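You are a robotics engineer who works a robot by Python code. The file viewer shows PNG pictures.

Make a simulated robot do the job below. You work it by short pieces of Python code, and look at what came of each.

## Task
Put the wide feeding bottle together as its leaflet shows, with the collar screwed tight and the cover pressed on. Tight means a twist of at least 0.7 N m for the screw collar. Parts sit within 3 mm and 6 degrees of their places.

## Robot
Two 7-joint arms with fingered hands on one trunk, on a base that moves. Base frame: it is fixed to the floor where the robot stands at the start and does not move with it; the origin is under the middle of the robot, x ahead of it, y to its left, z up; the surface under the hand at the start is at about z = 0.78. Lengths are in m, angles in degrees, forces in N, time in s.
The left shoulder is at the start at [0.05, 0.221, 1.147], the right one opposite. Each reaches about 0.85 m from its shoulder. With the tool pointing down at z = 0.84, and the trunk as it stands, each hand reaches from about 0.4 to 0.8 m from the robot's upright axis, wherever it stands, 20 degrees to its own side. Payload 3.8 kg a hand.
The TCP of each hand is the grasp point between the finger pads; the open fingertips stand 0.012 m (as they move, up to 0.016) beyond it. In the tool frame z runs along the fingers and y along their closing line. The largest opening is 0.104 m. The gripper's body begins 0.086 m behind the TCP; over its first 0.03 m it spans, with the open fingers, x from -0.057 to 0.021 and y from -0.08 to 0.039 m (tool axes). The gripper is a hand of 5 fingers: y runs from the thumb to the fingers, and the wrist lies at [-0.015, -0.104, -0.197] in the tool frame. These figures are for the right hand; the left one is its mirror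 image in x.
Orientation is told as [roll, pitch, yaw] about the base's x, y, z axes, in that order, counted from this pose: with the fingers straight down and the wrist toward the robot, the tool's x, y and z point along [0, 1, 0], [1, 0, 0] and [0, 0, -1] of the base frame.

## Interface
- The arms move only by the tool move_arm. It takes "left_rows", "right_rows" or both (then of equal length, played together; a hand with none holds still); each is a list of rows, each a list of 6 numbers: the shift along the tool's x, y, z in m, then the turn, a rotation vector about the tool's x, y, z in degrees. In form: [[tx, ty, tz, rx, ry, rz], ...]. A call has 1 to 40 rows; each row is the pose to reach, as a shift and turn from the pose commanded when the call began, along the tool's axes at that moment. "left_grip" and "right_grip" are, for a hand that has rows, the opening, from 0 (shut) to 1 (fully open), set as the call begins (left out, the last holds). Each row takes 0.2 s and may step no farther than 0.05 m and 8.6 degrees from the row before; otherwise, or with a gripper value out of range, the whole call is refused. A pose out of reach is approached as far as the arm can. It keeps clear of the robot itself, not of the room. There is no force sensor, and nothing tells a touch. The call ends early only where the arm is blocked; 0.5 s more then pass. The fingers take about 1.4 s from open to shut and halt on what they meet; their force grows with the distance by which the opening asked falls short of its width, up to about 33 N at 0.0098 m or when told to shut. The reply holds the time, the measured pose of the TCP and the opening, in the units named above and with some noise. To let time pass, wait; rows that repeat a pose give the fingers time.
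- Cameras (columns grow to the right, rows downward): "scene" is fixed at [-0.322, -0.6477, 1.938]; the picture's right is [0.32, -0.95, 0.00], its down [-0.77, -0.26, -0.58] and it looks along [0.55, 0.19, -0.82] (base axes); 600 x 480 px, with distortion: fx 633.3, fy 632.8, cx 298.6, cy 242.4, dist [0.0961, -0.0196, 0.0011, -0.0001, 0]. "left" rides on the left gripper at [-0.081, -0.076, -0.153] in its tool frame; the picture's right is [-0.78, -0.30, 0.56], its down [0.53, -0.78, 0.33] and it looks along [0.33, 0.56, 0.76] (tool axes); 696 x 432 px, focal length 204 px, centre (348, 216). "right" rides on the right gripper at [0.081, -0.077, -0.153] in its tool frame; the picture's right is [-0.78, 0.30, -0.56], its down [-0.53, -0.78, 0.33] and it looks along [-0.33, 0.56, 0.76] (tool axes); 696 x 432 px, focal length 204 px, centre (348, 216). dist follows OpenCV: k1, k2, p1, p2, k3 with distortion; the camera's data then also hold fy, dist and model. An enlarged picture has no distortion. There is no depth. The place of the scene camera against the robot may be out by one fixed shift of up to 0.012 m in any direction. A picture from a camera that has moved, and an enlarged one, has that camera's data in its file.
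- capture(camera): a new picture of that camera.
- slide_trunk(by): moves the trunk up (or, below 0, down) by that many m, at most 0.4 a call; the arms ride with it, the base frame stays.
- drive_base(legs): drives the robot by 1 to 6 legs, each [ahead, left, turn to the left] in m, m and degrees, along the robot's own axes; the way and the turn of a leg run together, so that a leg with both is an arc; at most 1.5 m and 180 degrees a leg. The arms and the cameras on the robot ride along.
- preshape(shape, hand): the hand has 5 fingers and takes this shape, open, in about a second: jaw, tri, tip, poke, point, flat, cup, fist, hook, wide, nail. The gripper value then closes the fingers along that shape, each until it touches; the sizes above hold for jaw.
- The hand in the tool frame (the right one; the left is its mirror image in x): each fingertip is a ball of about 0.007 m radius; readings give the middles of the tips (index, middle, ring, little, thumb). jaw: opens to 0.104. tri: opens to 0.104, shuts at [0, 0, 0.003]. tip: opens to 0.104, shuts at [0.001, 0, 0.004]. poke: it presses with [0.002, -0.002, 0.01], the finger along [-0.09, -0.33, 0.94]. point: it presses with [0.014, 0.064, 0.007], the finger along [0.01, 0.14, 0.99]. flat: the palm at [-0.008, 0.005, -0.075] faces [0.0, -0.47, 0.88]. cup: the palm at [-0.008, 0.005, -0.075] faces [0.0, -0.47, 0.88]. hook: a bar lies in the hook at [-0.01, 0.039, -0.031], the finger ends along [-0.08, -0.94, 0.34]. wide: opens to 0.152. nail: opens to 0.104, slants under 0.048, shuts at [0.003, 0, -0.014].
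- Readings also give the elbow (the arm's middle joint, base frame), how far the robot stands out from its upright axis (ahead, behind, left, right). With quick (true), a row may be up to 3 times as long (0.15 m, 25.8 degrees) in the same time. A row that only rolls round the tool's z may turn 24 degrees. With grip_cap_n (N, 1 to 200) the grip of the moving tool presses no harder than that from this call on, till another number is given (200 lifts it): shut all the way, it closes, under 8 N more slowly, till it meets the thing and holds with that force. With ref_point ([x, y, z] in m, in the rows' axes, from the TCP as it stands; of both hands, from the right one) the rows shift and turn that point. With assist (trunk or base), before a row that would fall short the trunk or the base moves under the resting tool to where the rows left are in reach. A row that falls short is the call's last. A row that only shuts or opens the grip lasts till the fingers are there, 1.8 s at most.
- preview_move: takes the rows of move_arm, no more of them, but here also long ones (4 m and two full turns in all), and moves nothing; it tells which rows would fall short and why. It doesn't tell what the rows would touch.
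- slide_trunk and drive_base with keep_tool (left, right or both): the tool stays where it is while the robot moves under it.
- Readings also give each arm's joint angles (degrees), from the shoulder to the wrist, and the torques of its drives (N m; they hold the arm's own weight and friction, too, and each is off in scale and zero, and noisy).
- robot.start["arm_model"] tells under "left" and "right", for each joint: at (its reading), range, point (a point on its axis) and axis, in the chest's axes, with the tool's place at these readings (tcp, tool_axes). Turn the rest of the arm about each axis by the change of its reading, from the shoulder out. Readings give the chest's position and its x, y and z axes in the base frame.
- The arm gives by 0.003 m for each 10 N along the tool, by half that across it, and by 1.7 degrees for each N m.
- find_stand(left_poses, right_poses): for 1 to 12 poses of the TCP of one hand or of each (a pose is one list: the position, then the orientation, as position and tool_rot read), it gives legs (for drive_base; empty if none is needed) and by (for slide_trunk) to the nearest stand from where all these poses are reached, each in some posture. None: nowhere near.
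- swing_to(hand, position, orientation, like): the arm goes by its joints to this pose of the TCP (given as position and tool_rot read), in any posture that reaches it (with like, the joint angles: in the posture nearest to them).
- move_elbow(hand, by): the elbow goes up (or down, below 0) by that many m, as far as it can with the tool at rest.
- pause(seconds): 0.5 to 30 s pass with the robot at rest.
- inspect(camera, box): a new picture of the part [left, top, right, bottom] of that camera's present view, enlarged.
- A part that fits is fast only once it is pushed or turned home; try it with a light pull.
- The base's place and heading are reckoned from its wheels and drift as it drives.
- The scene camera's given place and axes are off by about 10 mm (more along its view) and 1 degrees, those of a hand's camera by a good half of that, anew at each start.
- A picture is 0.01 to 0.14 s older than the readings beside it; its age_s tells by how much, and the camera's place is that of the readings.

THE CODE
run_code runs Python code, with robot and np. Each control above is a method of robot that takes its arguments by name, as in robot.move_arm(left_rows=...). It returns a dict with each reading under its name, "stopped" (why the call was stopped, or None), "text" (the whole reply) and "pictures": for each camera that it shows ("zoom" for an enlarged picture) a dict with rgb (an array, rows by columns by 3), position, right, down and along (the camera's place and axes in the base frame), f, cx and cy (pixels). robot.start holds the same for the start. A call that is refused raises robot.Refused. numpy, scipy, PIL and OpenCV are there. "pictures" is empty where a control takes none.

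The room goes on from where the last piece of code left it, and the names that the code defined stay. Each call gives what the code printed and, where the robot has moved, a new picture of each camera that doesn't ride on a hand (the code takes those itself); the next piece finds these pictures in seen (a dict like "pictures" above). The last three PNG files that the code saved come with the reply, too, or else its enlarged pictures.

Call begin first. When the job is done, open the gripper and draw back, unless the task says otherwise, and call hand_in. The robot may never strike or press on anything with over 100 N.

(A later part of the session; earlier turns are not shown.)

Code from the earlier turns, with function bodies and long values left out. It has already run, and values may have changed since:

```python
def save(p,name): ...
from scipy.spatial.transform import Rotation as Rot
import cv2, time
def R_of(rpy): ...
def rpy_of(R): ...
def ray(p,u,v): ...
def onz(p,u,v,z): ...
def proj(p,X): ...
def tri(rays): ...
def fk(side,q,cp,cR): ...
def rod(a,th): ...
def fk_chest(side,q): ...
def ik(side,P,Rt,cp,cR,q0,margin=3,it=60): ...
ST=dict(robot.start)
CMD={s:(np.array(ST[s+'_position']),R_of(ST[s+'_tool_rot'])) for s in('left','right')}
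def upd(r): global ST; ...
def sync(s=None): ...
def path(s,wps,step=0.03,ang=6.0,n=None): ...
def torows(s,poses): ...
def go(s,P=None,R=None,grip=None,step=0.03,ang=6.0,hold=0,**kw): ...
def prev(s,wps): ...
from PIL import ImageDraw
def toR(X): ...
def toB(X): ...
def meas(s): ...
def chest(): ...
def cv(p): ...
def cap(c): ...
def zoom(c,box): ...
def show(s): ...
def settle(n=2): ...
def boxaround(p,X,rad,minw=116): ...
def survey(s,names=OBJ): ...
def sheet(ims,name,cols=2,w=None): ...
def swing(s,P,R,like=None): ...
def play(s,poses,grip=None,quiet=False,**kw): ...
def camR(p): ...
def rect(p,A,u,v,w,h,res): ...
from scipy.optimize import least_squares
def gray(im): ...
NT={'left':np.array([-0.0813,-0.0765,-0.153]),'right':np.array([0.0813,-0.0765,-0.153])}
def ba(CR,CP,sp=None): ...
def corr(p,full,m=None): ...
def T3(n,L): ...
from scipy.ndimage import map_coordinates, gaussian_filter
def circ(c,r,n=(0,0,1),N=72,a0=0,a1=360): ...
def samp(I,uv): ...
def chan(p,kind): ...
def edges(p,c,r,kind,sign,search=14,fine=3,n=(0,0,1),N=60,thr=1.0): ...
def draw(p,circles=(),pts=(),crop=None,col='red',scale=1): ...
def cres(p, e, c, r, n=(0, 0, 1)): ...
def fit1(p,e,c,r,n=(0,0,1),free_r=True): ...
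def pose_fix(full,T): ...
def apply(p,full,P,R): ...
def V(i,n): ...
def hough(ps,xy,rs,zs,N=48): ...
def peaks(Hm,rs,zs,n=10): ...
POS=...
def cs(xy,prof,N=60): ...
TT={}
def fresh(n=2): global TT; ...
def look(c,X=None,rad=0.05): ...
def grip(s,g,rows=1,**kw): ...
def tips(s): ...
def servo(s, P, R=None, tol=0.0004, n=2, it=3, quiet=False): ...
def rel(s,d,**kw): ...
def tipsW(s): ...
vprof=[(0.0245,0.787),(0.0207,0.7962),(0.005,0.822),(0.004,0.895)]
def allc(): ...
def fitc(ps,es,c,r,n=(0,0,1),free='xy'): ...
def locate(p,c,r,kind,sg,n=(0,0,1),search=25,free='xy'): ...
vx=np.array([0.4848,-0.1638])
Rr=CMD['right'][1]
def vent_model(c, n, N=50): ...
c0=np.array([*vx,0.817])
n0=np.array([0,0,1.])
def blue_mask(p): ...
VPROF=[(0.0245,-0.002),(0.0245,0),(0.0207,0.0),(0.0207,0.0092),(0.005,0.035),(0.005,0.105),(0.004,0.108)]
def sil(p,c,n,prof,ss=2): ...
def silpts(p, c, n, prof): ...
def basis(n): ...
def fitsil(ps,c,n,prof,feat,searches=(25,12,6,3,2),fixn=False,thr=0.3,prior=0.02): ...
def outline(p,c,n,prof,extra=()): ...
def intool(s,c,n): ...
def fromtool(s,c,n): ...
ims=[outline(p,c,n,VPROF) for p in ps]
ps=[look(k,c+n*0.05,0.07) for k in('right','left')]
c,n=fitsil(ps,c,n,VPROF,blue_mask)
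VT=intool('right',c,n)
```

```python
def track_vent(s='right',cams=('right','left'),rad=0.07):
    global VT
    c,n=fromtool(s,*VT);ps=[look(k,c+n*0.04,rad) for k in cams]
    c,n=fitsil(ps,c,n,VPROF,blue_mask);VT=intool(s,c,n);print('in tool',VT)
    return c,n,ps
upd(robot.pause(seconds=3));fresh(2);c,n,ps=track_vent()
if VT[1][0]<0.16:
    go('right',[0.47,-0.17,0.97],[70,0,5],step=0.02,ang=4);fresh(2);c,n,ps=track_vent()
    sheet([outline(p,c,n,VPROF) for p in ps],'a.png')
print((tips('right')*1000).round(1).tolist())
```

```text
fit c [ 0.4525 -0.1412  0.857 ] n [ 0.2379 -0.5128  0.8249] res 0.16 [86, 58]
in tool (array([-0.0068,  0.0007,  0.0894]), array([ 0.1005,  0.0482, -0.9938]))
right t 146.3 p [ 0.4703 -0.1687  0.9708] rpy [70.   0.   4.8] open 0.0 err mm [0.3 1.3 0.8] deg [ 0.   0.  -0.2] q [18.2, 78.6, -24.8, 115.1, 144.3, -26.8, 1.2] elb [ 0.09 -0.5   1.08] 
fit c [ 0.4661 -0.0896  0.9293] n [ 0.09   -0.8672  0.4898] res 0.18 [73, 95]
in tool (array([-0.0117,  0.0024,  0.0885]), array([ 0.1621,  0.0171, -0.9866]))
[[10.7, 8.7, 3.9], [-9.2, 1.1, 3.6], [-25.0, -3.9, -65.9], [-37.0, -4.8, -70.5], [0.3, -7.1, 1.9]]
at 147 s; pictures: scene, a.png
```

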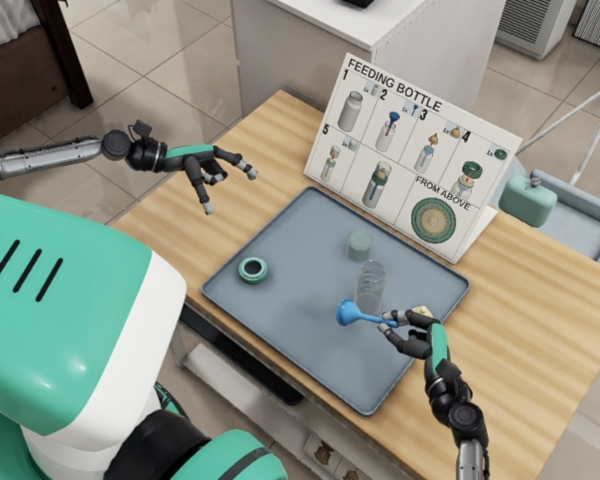

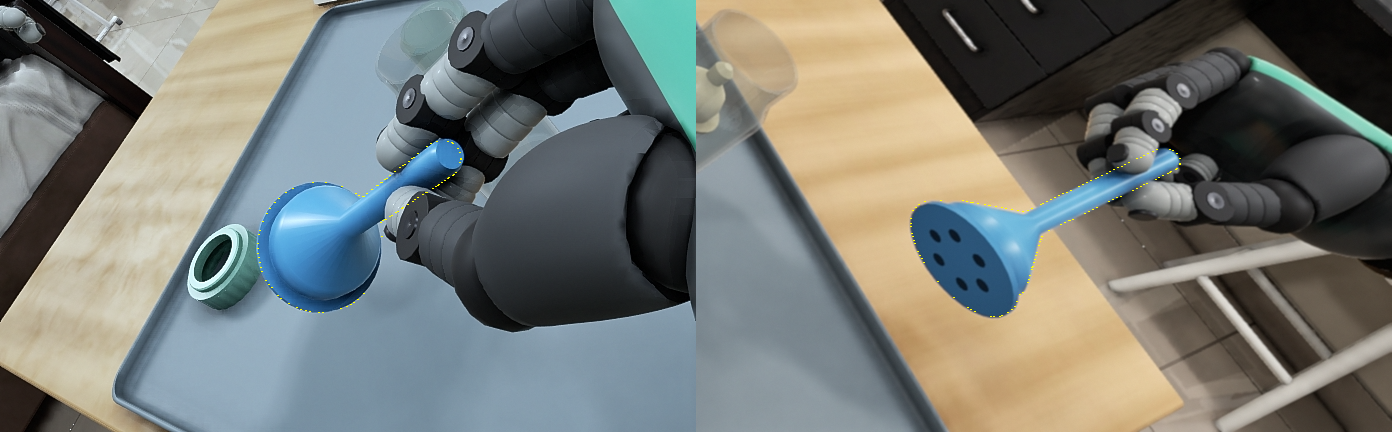

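```python
go('right',[0.49,-0.12,0.99],[95,0,0],step=0.02,ang=4)
def Rz_to(z,yhint):
    z=np.array(z,float)/np.linalg.norm(z);y=np.array(yhint,float)-z*(z@yhint);y/=np.linalg.norm(y);return np.c_[np.cross(y,z),y,z]
c,n=CMD['right'][0]+CMD['right'][1]@VT[0],CMD['right'][1]@VT[1]
print(c,n)
go('left',c-0.05*n,Rz_to(n,[1,0,0]),grip=0.7)
fresh(2);c,n,ps=track_vent()
sheet([outline(p,c,n,VPROF,[tipsW('left')]) for p in ps],'a.png')
print((tips('right')*1000).round(1).tolist());print((tips('left')*1000).round(1).tolist())
```

```text
right t 149.2 p [ 0.4909 -0.1192  0.9885] rpy [95.1  0.  -0.1] open 0.0 err mm [ 0.9  0.8 -1.5] deg [ 0.1 -0.  -0.1] q [10.2, 51.8, -16.3, 112.0, 142.5, -25.5, 2.1] elb [ 0.08 -0.44  0.96] 
[ 0.4924 -0.0308  0.9861] [ 0.0171 -0.997   0.0755]
left t 151.0 p [0.4879 0.02   0.9831] rpy [-94.5   0.4   1. ] open 0.0742 err mm [-3.6  1.   0.8] deg [-0.2  0.3  0. ] q [26.0, 49.0, -40.2, 115.4, 139.4, -7.0, 2.3] elb [0.13 0.43 0.95] 
fit c [ 0.4953 -0.0293  0.9848] n [ 0.0038 -0.9964  0.0849] res 0.17 [58, 56]
in tool (array([-0.0117,  0.0044,  0.0894]), array([ 0.1715,  0.0055, -0.9852]))
[[8.8, 9.1, 4.0], [-8.8, 1.1, 3.1], [-25.0, -3.9, -65.9], [-37.0, -4.8, -70.5], [0.0, -6.8, 3.5]]
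[[-8.4, 43.0, 3.5], [9.3, 43.6, 3.4], [25.2, -7.2, -54.5], [36.3, -7.8, -62.1], [0.0, -43.7, 3.4]]
at 152 s; pictures: scene, a.png
```

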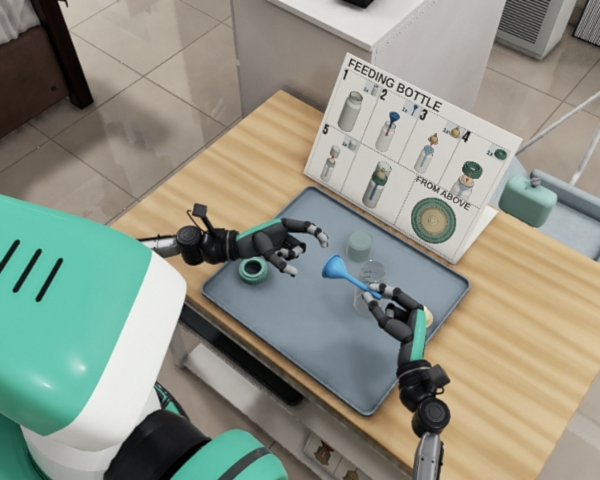

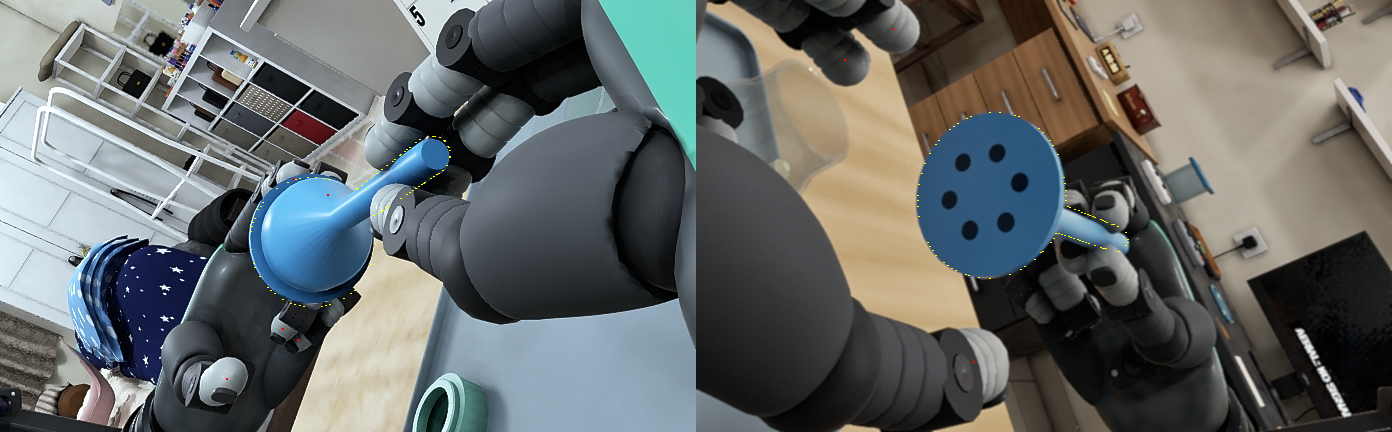

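```python
def gom(s,P,R=None,**kw):
    # move so that the measured pose (TT) goes to P,R
    Pm,Rm=TT[s];Pc,Rc=CMD[s];R=Rm if R is None else (R_of(R) if np.ndim(R)==1 else R)
    return go(s,Pc+(np.array(P)-Pm),R@Rm.T@Rc,**kw)
gom('left',c-0.0025*n,Rz_to(n,[1,0,0]),step=0.012,grip=0.62)
fresh(2);c,n,ps=track_vent(rad=0.055)
print('in left',intool('left',c,n))
sheet([outline(p,c,n,VPROF,[tipsW('left')]) for p in ps+[look('scene',c,0.06)]],'a.png')
```

```text
left t 153.2 p [ 0.4968 -0.0289  0.9843] rpy [-94.3   0.    0.3] open 0.0655 err mm [-2.3 -0.8  0.4] deg [ 0.4  0.3 -0.1] q [36.1, 44.4, -51.3, 112.4, 136.8, -1.0, 4.5] elb [0.17 0.41 0.95] 
fit c [ 0.4955 -0.0289  0.9844] n [ 0.0022 -0.9962  0.0869] res 0.1 [54, 57]
in tool (array([-0.0121,  0.0046,  0.0897]), array([ 0.1734,  0.0039, -0.9849]))
in left (array([ 0.    , -0.001 ,  0.0005]), array([-0.0119, -0.0013,  0.9999]))
at 154 s; pictures: scene, a.png
```

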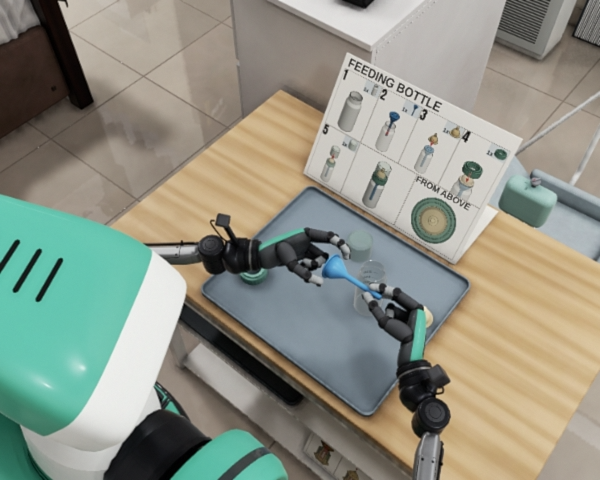

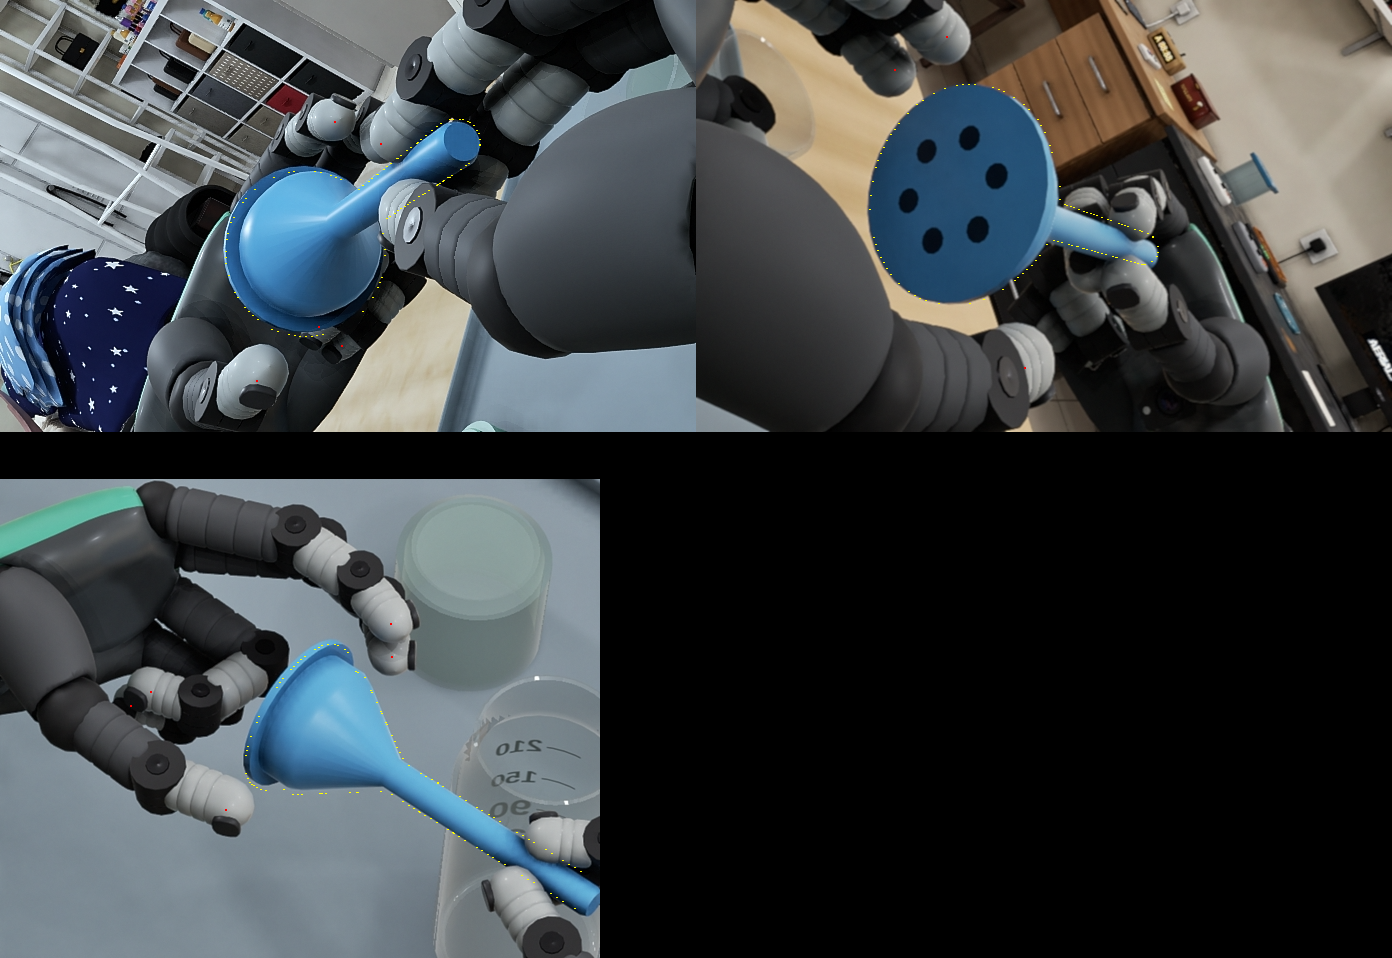

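```python
Rl=CMD['left'][1]
go('left',CMD['left'][0]-0.002*Rl[:,2]-0.001*Rl[:,1],None,grip=0.54,hold=1)
grip('left',0.0,grip_cap_n=7);fresh(2)
print(ST['left_opening'],(tips('left')*1000).round(1).tolist())
c,n,ps=track_vent(rad=0.055);print('in left',intool('left',c,n))
sheet([outline(p,c,n,VPROF,[tipsW('left')]) for p in ps+[look('scene',c,0.06)]],'a.png')
```

```text
left t 155.0 p [ 0.496  -0.0261  0.9838] rpy [-94.3   0.    0.2] open 0.0582 err mm [-2.1  0.   0.1] deg [ 0.4  0.3 -0.2] q [35.6, 44.7, -50.8, 112.6, 136.8, -1.4, 4.5] elb [0.17 0.41 0.95] 
0.0408 [[-9.6, 26.9, 3.9], [8.6, 26.6, 3.8], [25.7, -7.0, -63.6], [37.1, -7.0, -68.9], [0.9, -29.8, 3.2]]
fit c [ 0.496  -0.0289  0.9848] n [-0.0065 -0.9964  0.0841] res 0.21 [58, 55]
in tool (array([-0.0117,  0.0051,  0.0895]), array([ 0.1706, -0.0047, -0.9853]))
in left (array([-0.0007, -0.    ,  0.0026]), array([-0.0092, -0.0117,  0.9999]))
at 157 s; pictures: scene, a.png
```

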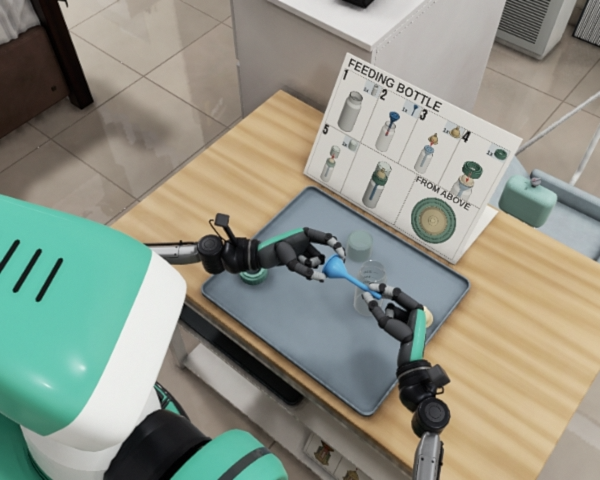

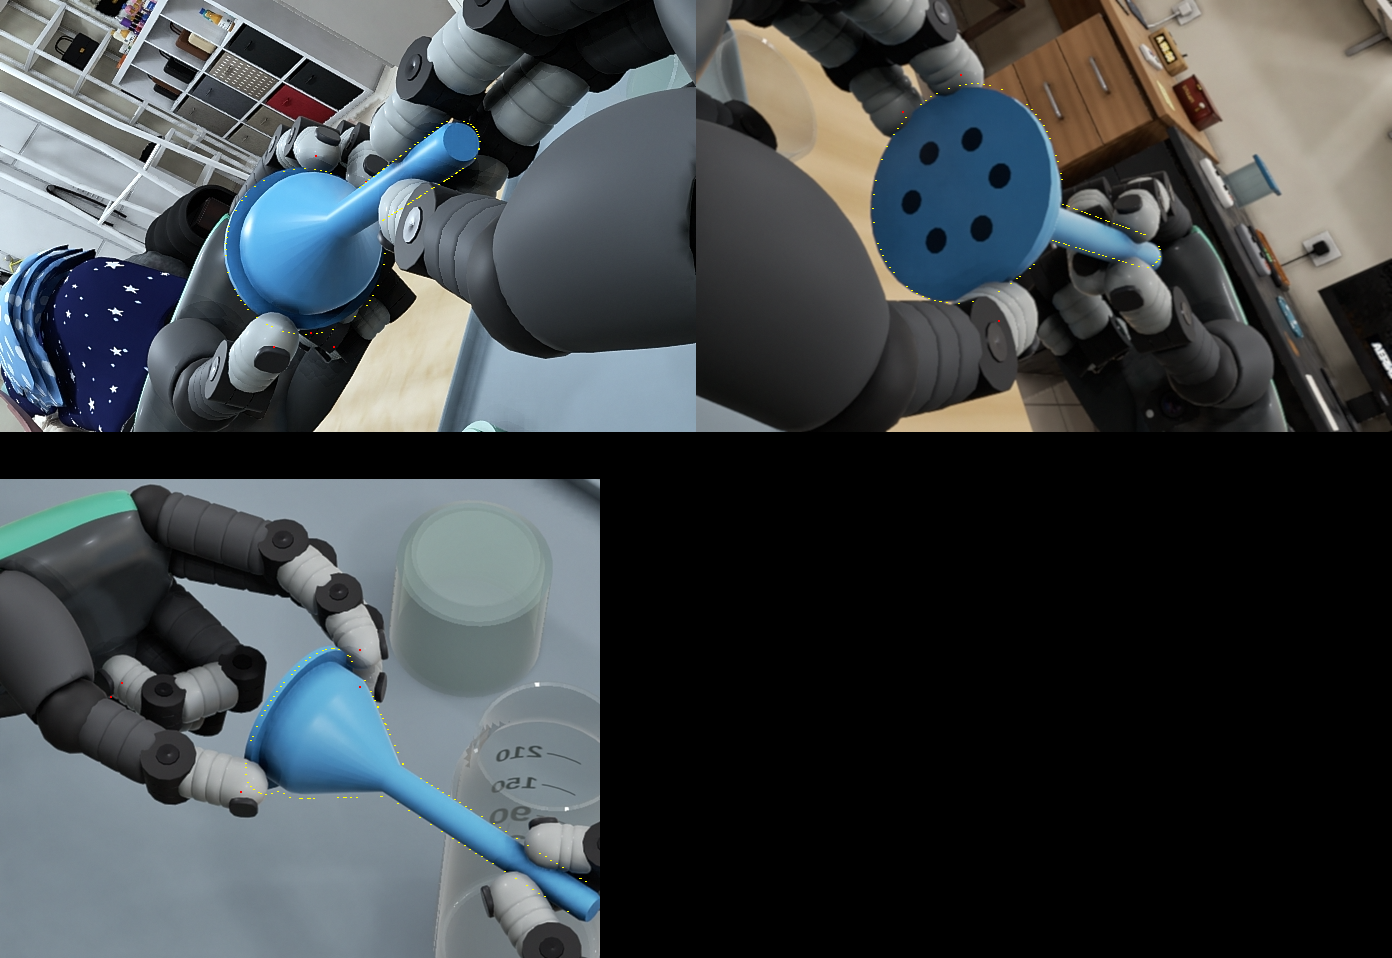

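```python
grip('right',0.4)
go('right',CMD['right'][0]+np.array([0,-0.07,0.005]),None,step=0.02)
VT=intool('left',c,n);fresh(2);c,n,ps=track_vent('left')
print(ST['left_opening'],(tips('left')*1000).round(1).tolist())
sheet([outline(p,c,n,VPROF,[tipsW('left')]) for p in ps],'a.png')
```

```text
right t 160.5 p [ 0.4915 -0.1909  0.9946] rpy [95.   0.  -0.2] open 0.0419 err mm [ 1.5 -0.9 -0.4] deg [ 0.   0.  -0.2] q [3.8, 50.0, -1.8, 106.9, 139.9, -38.6, 6.1] elb [ 0.06 -0.45  0.95] 
fit c [ 0.5012 -0.0327  0.9822] n [-0.086  -0.9913  0.0996] res 0.17 [17, 35]
in tool (array([0.0021, 0.0053, 0.0064]), array([-0.025 , -0.0903,  0.9956]))
0.0 [[-9.8, 2.6, 3.8], [9.1, 4.3, 2.9], [24.8, -4.4, -66.0], [36.9, -4.2, -70.9], [0.1, -4.4, 2.2]]
at 162 s; pictures: scene, a.png
```

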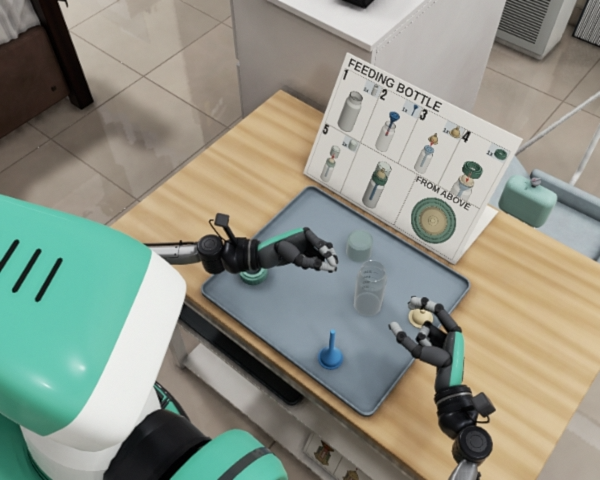

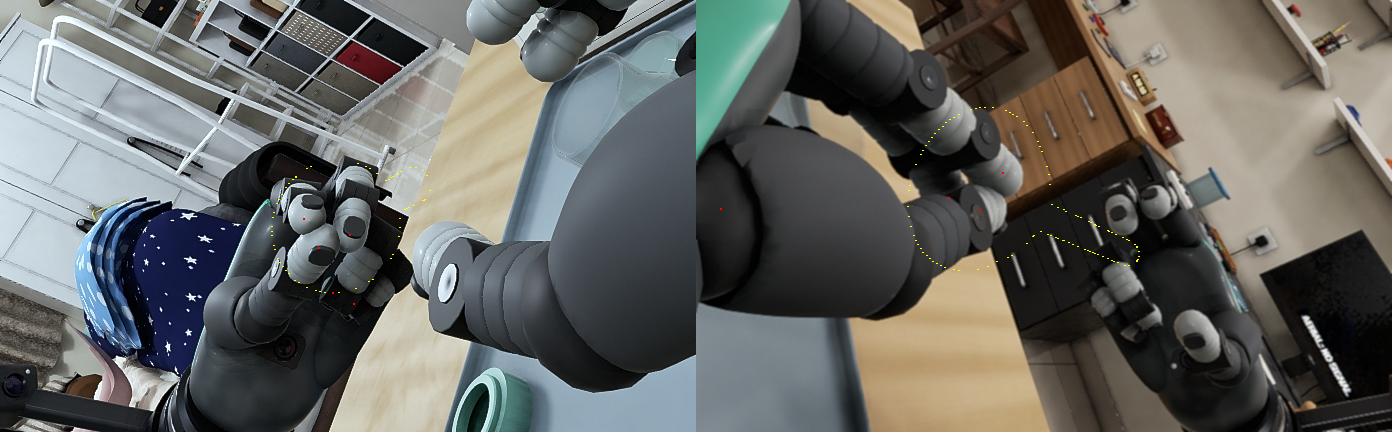

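```python
go('left',[0.50,0.16,1.0],[-60,0,0],grip=0.7)
go('right',[0.47,-0.24,0.97],[40,0,10]);fresh(3)
sc=look('scene');g=onz(sc,331,358,0.787);print(g)
ps=[look(k,[g[0],g[1],0.83],0.07) for k in('right','left','scene')]
c,n=fitsil(ps,g,[0,0,1],VPROF,blue_mask)
POS['vent']=c[:2]
sheet([outline(p,c,n,VPROF) for p in ps]+[draw(look('scene',[0.55,-0.03,0.8],0.22),allc())],'a.png')
```

```text
left t 163.6 p [0.5001 0.1605 1.0001] rpy [-59.8   0.1  -0.1] open 0.0742 err mm [0.1 0.5 0.1] deg [ 0.2  0.1 -0.1] q [91.6, 82.1, -92.6, 118.2, 120.3, -20.0, 31.8] elb [0.12 0.51 1.14] 
right t 166.1 p [ 0.4712 -0.2397  0.9692] rpy [40.2  0.2  9.8] open 0.0419 err mm [ 1.2  0.3 -0.8] deg [ 0.2  0.2 -0.2] q [16.7, 83.3, -10.2, 114.5, 111.4, -45.2, 18.0] elb [ 0.08 -0.51  1.1 ] 
[ 0.4355 -0.0861  0.787 ]
fit c [ 0.4357 -0.084   0.7861] n [-0.0023  0.0035  1.    ] res 0.15 [94, 62, 71]
at 168 s; pictures: scene, a.png
```

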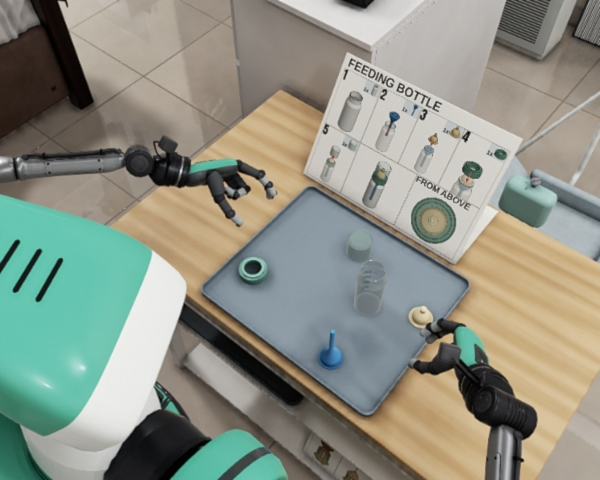

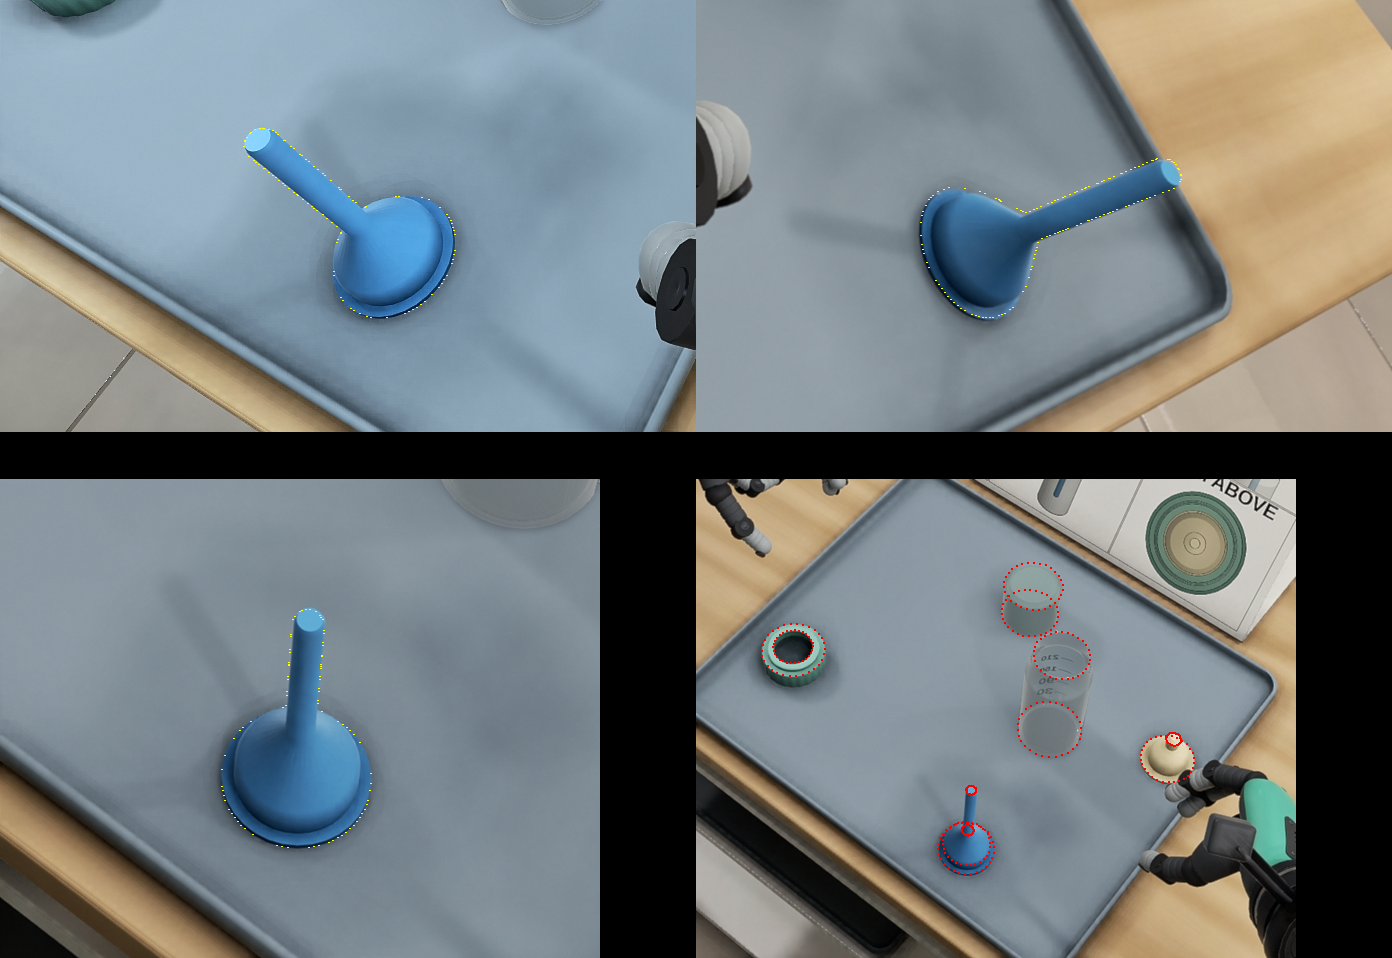

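```python
cp,cR=chest();vx=POS['vent']
def Raxis(a,deg): a=np.array(a,float);return Rot.from_rotvec(a/np.linalg.norm(a)*np.radians(deg)).as_matrix()
def rep(s,P,R,q0):
    q,e=ik(s,P,R,cp,cR,q0);pts=fk(s,q,cp,cR)[2];camp=np.array(P)+R@NT[s]
    print(np.round(P,3),'q',q.round(0),'err',round(e,4),'elbow',pts[3].round(2),'wrist',pts[5].round(3),'cam',camp.round(3));return q
for yaw in(-10,0,15):
    q=rep('right',[*vx,0.842],R_of([75,0,yaw]),ST['right_joint angles'])
Rp=R_of([75,0,0]);q=rep('right',[*vx,0.842],Rp,ST['right_joint angles'])
ax=[0.72,0.69,0]
for a in range(0,181,30):
    q=rep('right',[0.5,-0.12,1.0],Raxis(ax,-a)@Rp,q)
Rf=Raxis(ax,-180)@Rp;print(Rf)
q=rep('right',[0.579,-0.068,0.95],Rf,q)
prev('right',[([vx[0],vx[1]-0.06,0.9],Rp),([*vx,0.842],Rp),([0.5,-0.12,1.0],Rp),(None,Raxis(ax,-90)@Rp),(None,Rf),([0.579,-0.068,0.95],Rf)])
```

```text
[ 0.436 -0.084  0.842] q [  3.  59. -34. 119.  96.   2.  27.] err 0.0004 elbow [ 0.06 -0.46  0.98] wrist [ 0.299 -0.257  0.879] cam [ 0.338 -0.196  0.96 ]
[ 0.436 -0.084  0.842] q [ -1.  48. -21. 113. 113. -21.   4.] err 0.0002 elbow [ 0.04 -0.43  0.94] wrist [ 0.331 -0.278  0.879] cam [ 0.359 -0.211  0.96 ]
[ 0.436 -0.084  0.842] q [ 10.  45. -23. 102. 120. -42.  -4.] err 0.0001 elbow [ 0.08 -0.42  0.93] wrist [ 0.385 -0.299  0.879] cam [ 0.395 -0.226  0.96 ]
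[ 0.436 -0.084  0.842] q [ -1.  48. -21. 113. 113. -21.   4.] err 0.0002 elbow [ 0.04 -0.43  0.94] wrist [ 0.331 -0.278  0.879] cam [ 0.359 -0.211  0.96 ]
[ 0.5  -0.12  1.  ] q [ 24.  65. -24. 117. 111. -24.  34.] err 0.0001 elbow [ 0.11 -0.48  1.02] wrist [ 0.396 -0.315  1.036] cam [ 0.424 -0.247  1.118]
[ 0.5  -0.12  1.  ] q [ 30.  71. -30. 124.  82. -19.  39.] err 0.0003 elbow [ 0.11 -0.49  1.05] wrist [ 0.377 -0.295  1.066] cam [ 0.379 -0.2    1.122]
[ 0.5  -0.12  1.  ] q [ 27.  70. -26. 131.  45. -23.  46.] err 0.0002 elbow [ 0.11 -0.49  1.04] wrist [ 0.35  -0.267  1.077] cam [ 0.339 -0.159  1.092]
[ 0.5  -0.12  1.  ] q [ 21.  66. -25. 137.  17. -28.  38.] err 0.0001 elbow [ 0.1  -0.48  1.02] wrist [ 0.323 -0.239  1.068] cam [ 0.315 -0.134  1.039]
[ 0.5  -0.12  1.  ] q [ 16.  62. -27. 139.  -9. -28.  25.] err 0.0001 elbow [ 0.1  -0.47  1.  ] wrist [ 0.303 -0.218  1.041] cam [ 0.313 -0.131  0.974]
[ 0.5  -0.12  1.  ] q [ 10.  57. -28. 137. -36. -22.  14.] err 0.0004 elbow [ 0.08 -0.46  0.97] wrist [ 0.295 -0.209  1.003] cam [ 0.333 -0.152  0.917]
[ 0.5  -0.12  1.  ] q [  0.  46. -21. 132. -70.  -7.   8.] err 0.0004 elbow [ 0.05 -0.42  0.93] wrist [ 0.301 -0.216  0.964] cam [ 0.37  -0.191  0.882]
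[[ 0.2586  0.0425  0.9651]
 [-0.011   0.9991 -0.0411]
 [-0.9659  0.      0.2588]]
[ 0.579 -0.068  0.95 ] q [ 11.  21. -23. 109. -77.   7.   0.] err 0.0003 elbow [ 0.09 -0.31  0.87] wrist [ 0.38  -0.164  0.914] cam [ 0.449 -0.139  0.832]
every row is in reach
right fingertips at the last pose, as now bent (base frame): [[0.379, -0.564, 0.942], [0.375, -0.562, 0.96], [0.304, -0.567, 0.96], [0.295, -0.565, 0.97], [0.352, -0.614, 0.951]]
at 168 s; pictures: scene
```

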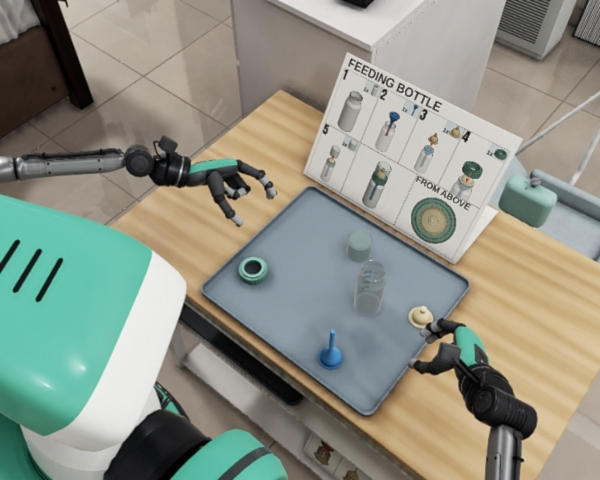

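```python
go('left',[0.50,0.17,0.93],[-70,0,0])
go('right',[vx[0],vx[1]-0.07,0.93],Rp,grip=0.42)
go('right',[vx[0],vx[1]-0.05,0.862],Rp,step=0.015);fresh(2)
ps=[look(k,[*vx,0.83],0.07) for k in('right','left')]
c,n=fitsil(ps,[*vx,0.7865],[0,0,1],VPROF,blue_mask)
sheet([outline(p,c,n,VPROF,[tipsW('right')]) for p in ps+[look('scene',[0.41,-0.18,0.84],0.12),look('left',[0.41,-0.18,0.84],0.12)]],'a.png')
```

```text
left t 168.8 p [0.4981 0.171  0.9315] rpy [-69.9   0.1  -0.3] open 0.0742 err mm [-1.9  1.   1.5] deg [ 0.1  0.1 -0.3] q [52.9, 78.3, -67.1, 109.9, 165.1, -18.5, -19.0] elb [0.12 0.5  1.09] 
right t 170.5 p [ 0.4361 -0.1547  0.9318] rpy [75.   0.   0.1] open 0.0432 err mm [ 0.4 -0.7  1.8] deg [0.  0.  0.1] q [-7.6, 75.7, -10.0, 121.1, 159.2, -18.1, -18.8] elb [ 0.06 -0.5   1.06] 
right t 172.0 p [ 0.4371 -0.1328  0.8628] rpy [75.   0.   0.2] open 0.0432 err mm [1.4 1.2 0.8] deg [-0.  -0.   0.2] q [-2.1, 60.0, -18.9, 113.3, 138.6, -21.5, -12.5] elb [ 0.05 -0.46  0.99] 
fit c [ 0.435  -0.0851  0.7869] n [-0.0024 -0.0114  0.9999] res 0.27 [79, 98]
at 173 s; pictures: scene, a.png
```

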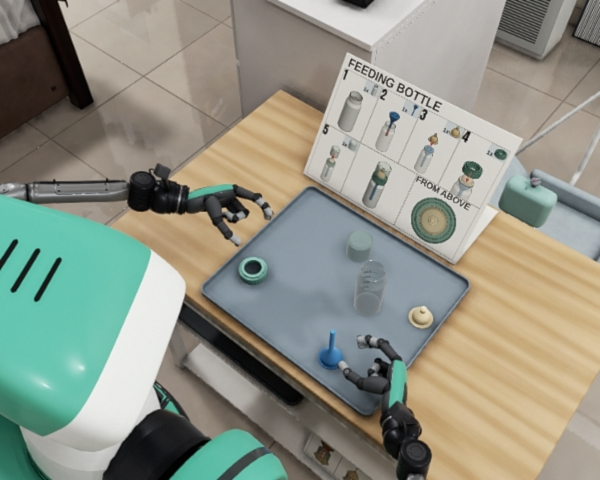

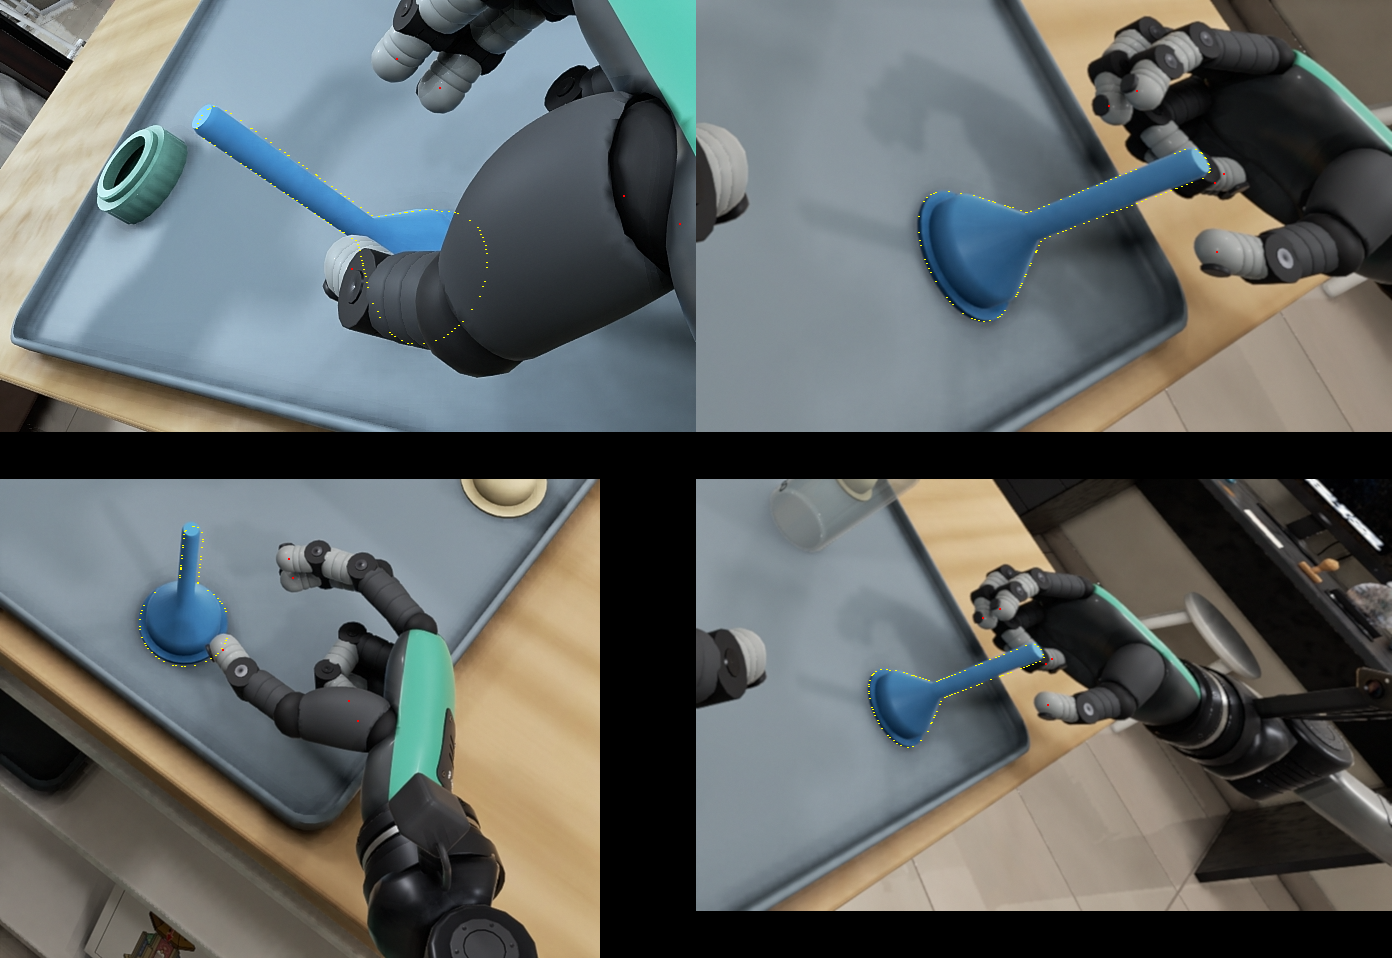

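```python
vx=np.array([0.4354,-0.0843])
tp=np.array([*vx,0.843])-0.0015*Rp[:,2]
go('right',tp+[0,-0.03,0.004],Rp,step=0.01)
go('right',tp,Rp,step=0.008,grip=0.3);fresh(3)
ps=[look(k,[*vx,0.84],0.06) for k in('right','left','scene')]
c,n=fitsil(ps[:2],[*vx,0.7865],[0,0,1],VPROF,blue_mask)
print('tube point in tool',intool('right',c+n*0.056,n),(tips('right')*1000).round(1).tolist())
sheet([outline(p,c,n,VPROF,[tipsW('right')]) for p in ps],'a.png')
```

```text
right t 173.9 p [ 0.4349 -0.1161  0.8473] rpy [75.   0.   0.2] open 0.0432 err mm [-0.5 -0.4 -0.1] deg [-0.  -0.   0.2] q [0.3, 57.1, -23.0, 112.3, 135.8, -19.9, -12.7] elb [ 0.05 -0.46  0.97] 
right t 175.1 p [ 0.436  -0.0854  0.844 ] rpy [75.   0.   0.2] open 0.0299 err mm [0.6 0.4 0.6] deg [-0.  -0.   0.2] q [5.6, 55.7, -30.3, 112.9, 131.5, -15.3, -9.2] elb [ 0.07 -0.45  0.97] 
fit c [ 0.4347 -0.084   0.7878] n [ 0.0088 -0.0223  0.9997] res 0.18 [48, 113]
tube point in tool (array([-0.    , -0.0007,  0.0005]), array([ 0.9599,  0.0087, -0.2803])) [[7.6, 22.2, 3.9], [-8.6, 23.1, 4.3], [-24.9, -6.7, -54.6], [-35.6, -8.0, -61.9], [0.1, -23.6, 2.3]]
at 177 s; pictures: scene, a.png
```

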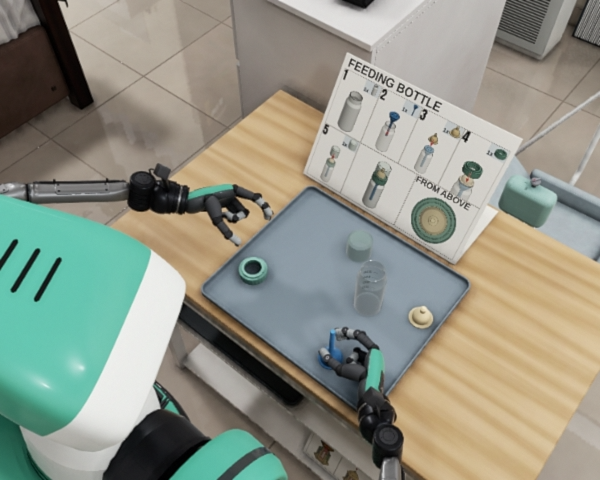

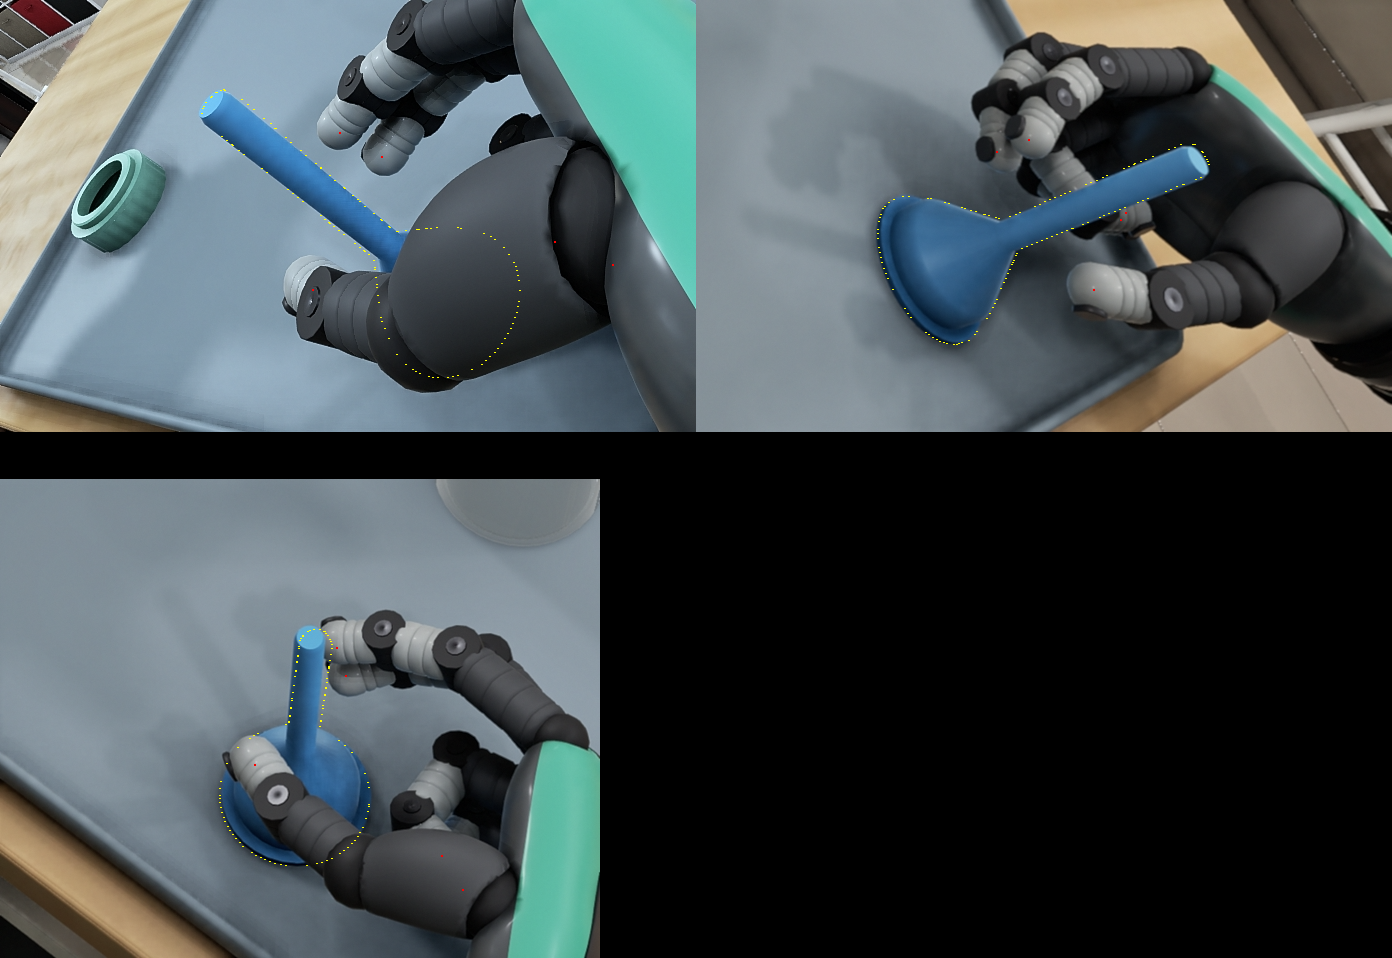

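```python
grip('right',0.14);grip('right',0.0,grip_cap_n=7);fresh(2)
print(ST['right_opening'],(tips('right')*1000).round(1).tolist())
ps=[look(k,[*vx,0.84],0.06) for k in('right','left','scene')]
c,n=fitsil(ps[1:],[*vx,0.7865],[0,0,1],VPROF,blue_mask,searches=(12,6,3,2))
print('tube point in tool',intool('right',c+n*0.056,n));VT=intool('right',c,n)
sheet([outline(p,c,n,VPROF,[tipsW('right')]) for p in ps],'a.png')
```

```text
0.0032 [[9.5, 7.8, 4.3], [-9.3, 9.5, 5.5], [-25.0, -7.4, -63.2], [-36.2, -6.4, -68.7], [-0.6, -10.4, 3.3]]
fit c [ 0.4355 -0.084   0.788 ] n [ 0.0197 -0.0169  0.9997] res 0.14 [83, 82]
tube point in tool (array([-0.0001,  0.0007,  0.0008]), array([ 0.9612,  0.0197, -0.2751]))
at 180 s; pictures: scene, a.png
```

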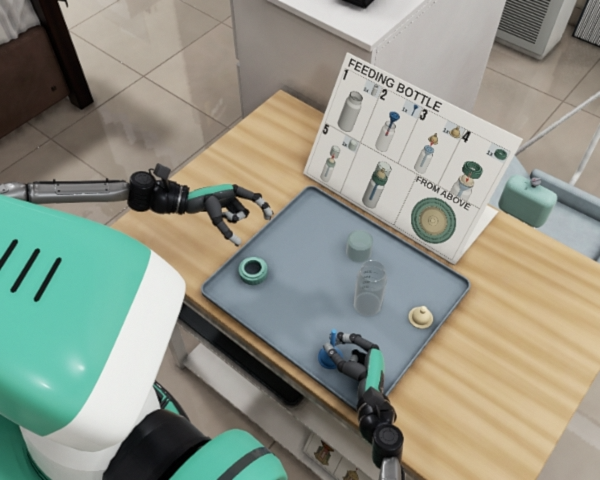

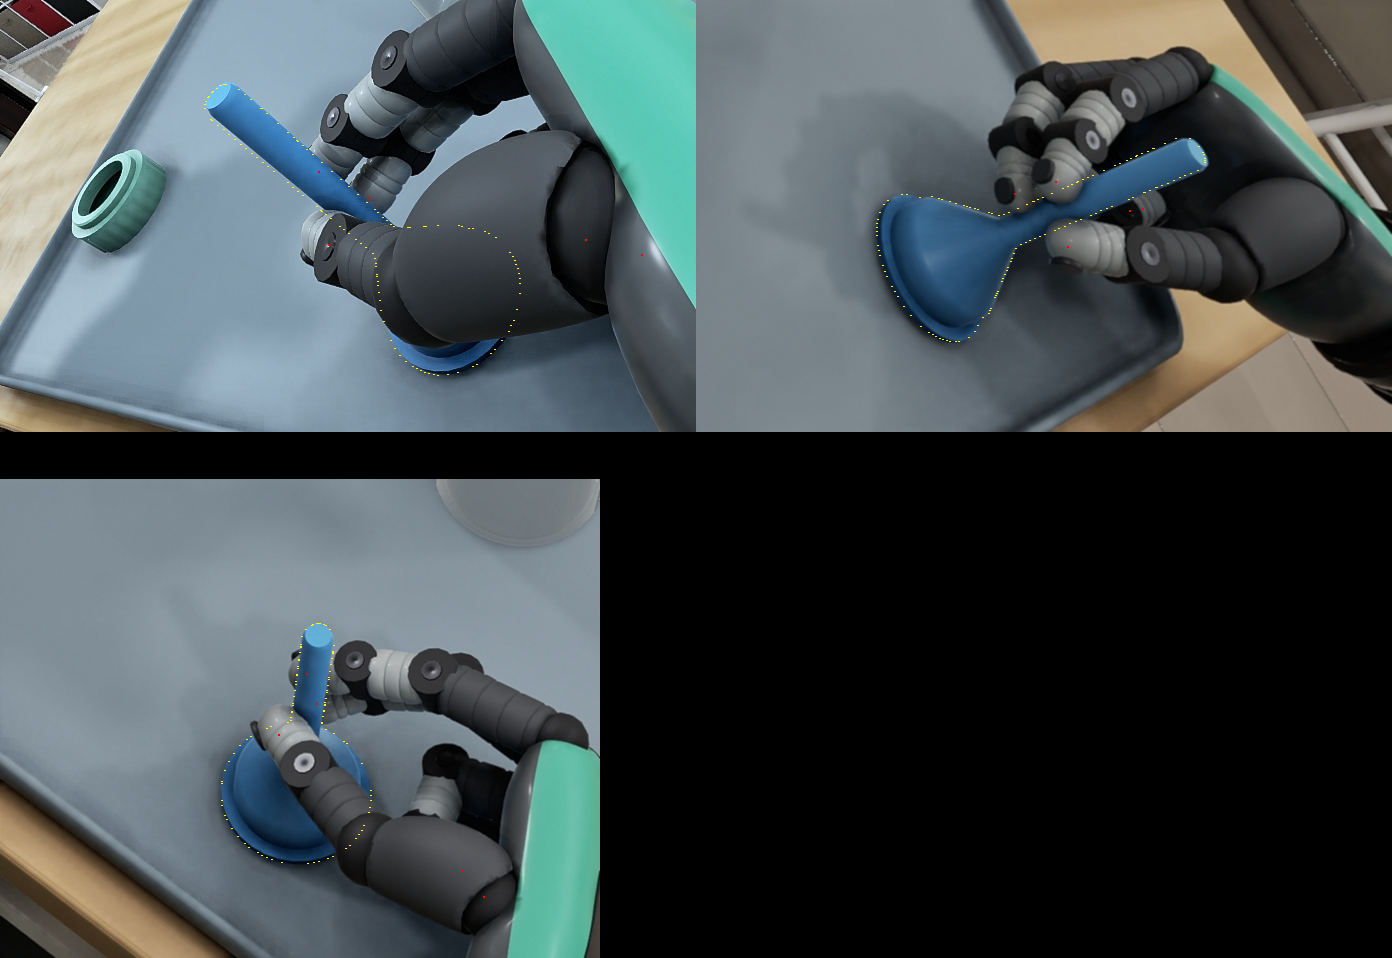

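```python
rel('right',[0,0,0.015],step=0.006);fresh(2);c,n,ps=track_vent('right',('left','scene'))
print((tips('right')*1000).round(1).tolist())
grip('right',0.0,grip_cap_n=11);upd(robot.pause(seconds=2));fresh(2);c,n,ps=track_vent('right',('left','scene'))
print((tips('right')*1000).round(1).tolist())
sheet([outline(p,c,n,VPROF,[tipsW('right')]) for p in ps+[look('right',c+0.05*n,0.06)]],'a.png')
```

```text
right t 180.6 p [ 0.4359 -0.0855  0.8582] rpy [74.9  0.   0.1] open 0.0029 err mm [ 0.5  0.3 -0.2] deg [-0.1 -0.   0.1] q [6.8, 58.4, -31.0, 115.4, 131.3, -13.6, -6.4] elb [ 0.07 -0.46  0.98] 
fit c [ 0.433  -0.081   0.8009] n [ 0.0584 -0.0627  0.9963] res 0.23 [76, 90]
in tool (array([-0.0542, -0.0028,  0.0192]), array([ 0.9461,  0.0581, -0.3187]))
[[9.5, 7.8, 4.3], [-8.7, 9.3, 3.5], [-24.9, -4.4, -66.0], [-37.4, -5.5, -70.7], [-0.6, -10.4, 3.3]]
fit c [ 0.4316 -0.0759  0.8064] n [ 0.0886 -0.1432  0.9857] res 0.25 [27, 43]
in tool (array([-0.0477, -0.0042,  0.0227]), array([ 0.915 ,  0.0878, -0.3939]))
[[7.3, 4.3, 3.8], [-8.1, 1.5, 3.0], [-25.7, -4.4, -64.5], [-36.9, -4.7, -71.3], [1.8, -3.5, 1.6]]
at 185 s; pictures: scene, a.png
```

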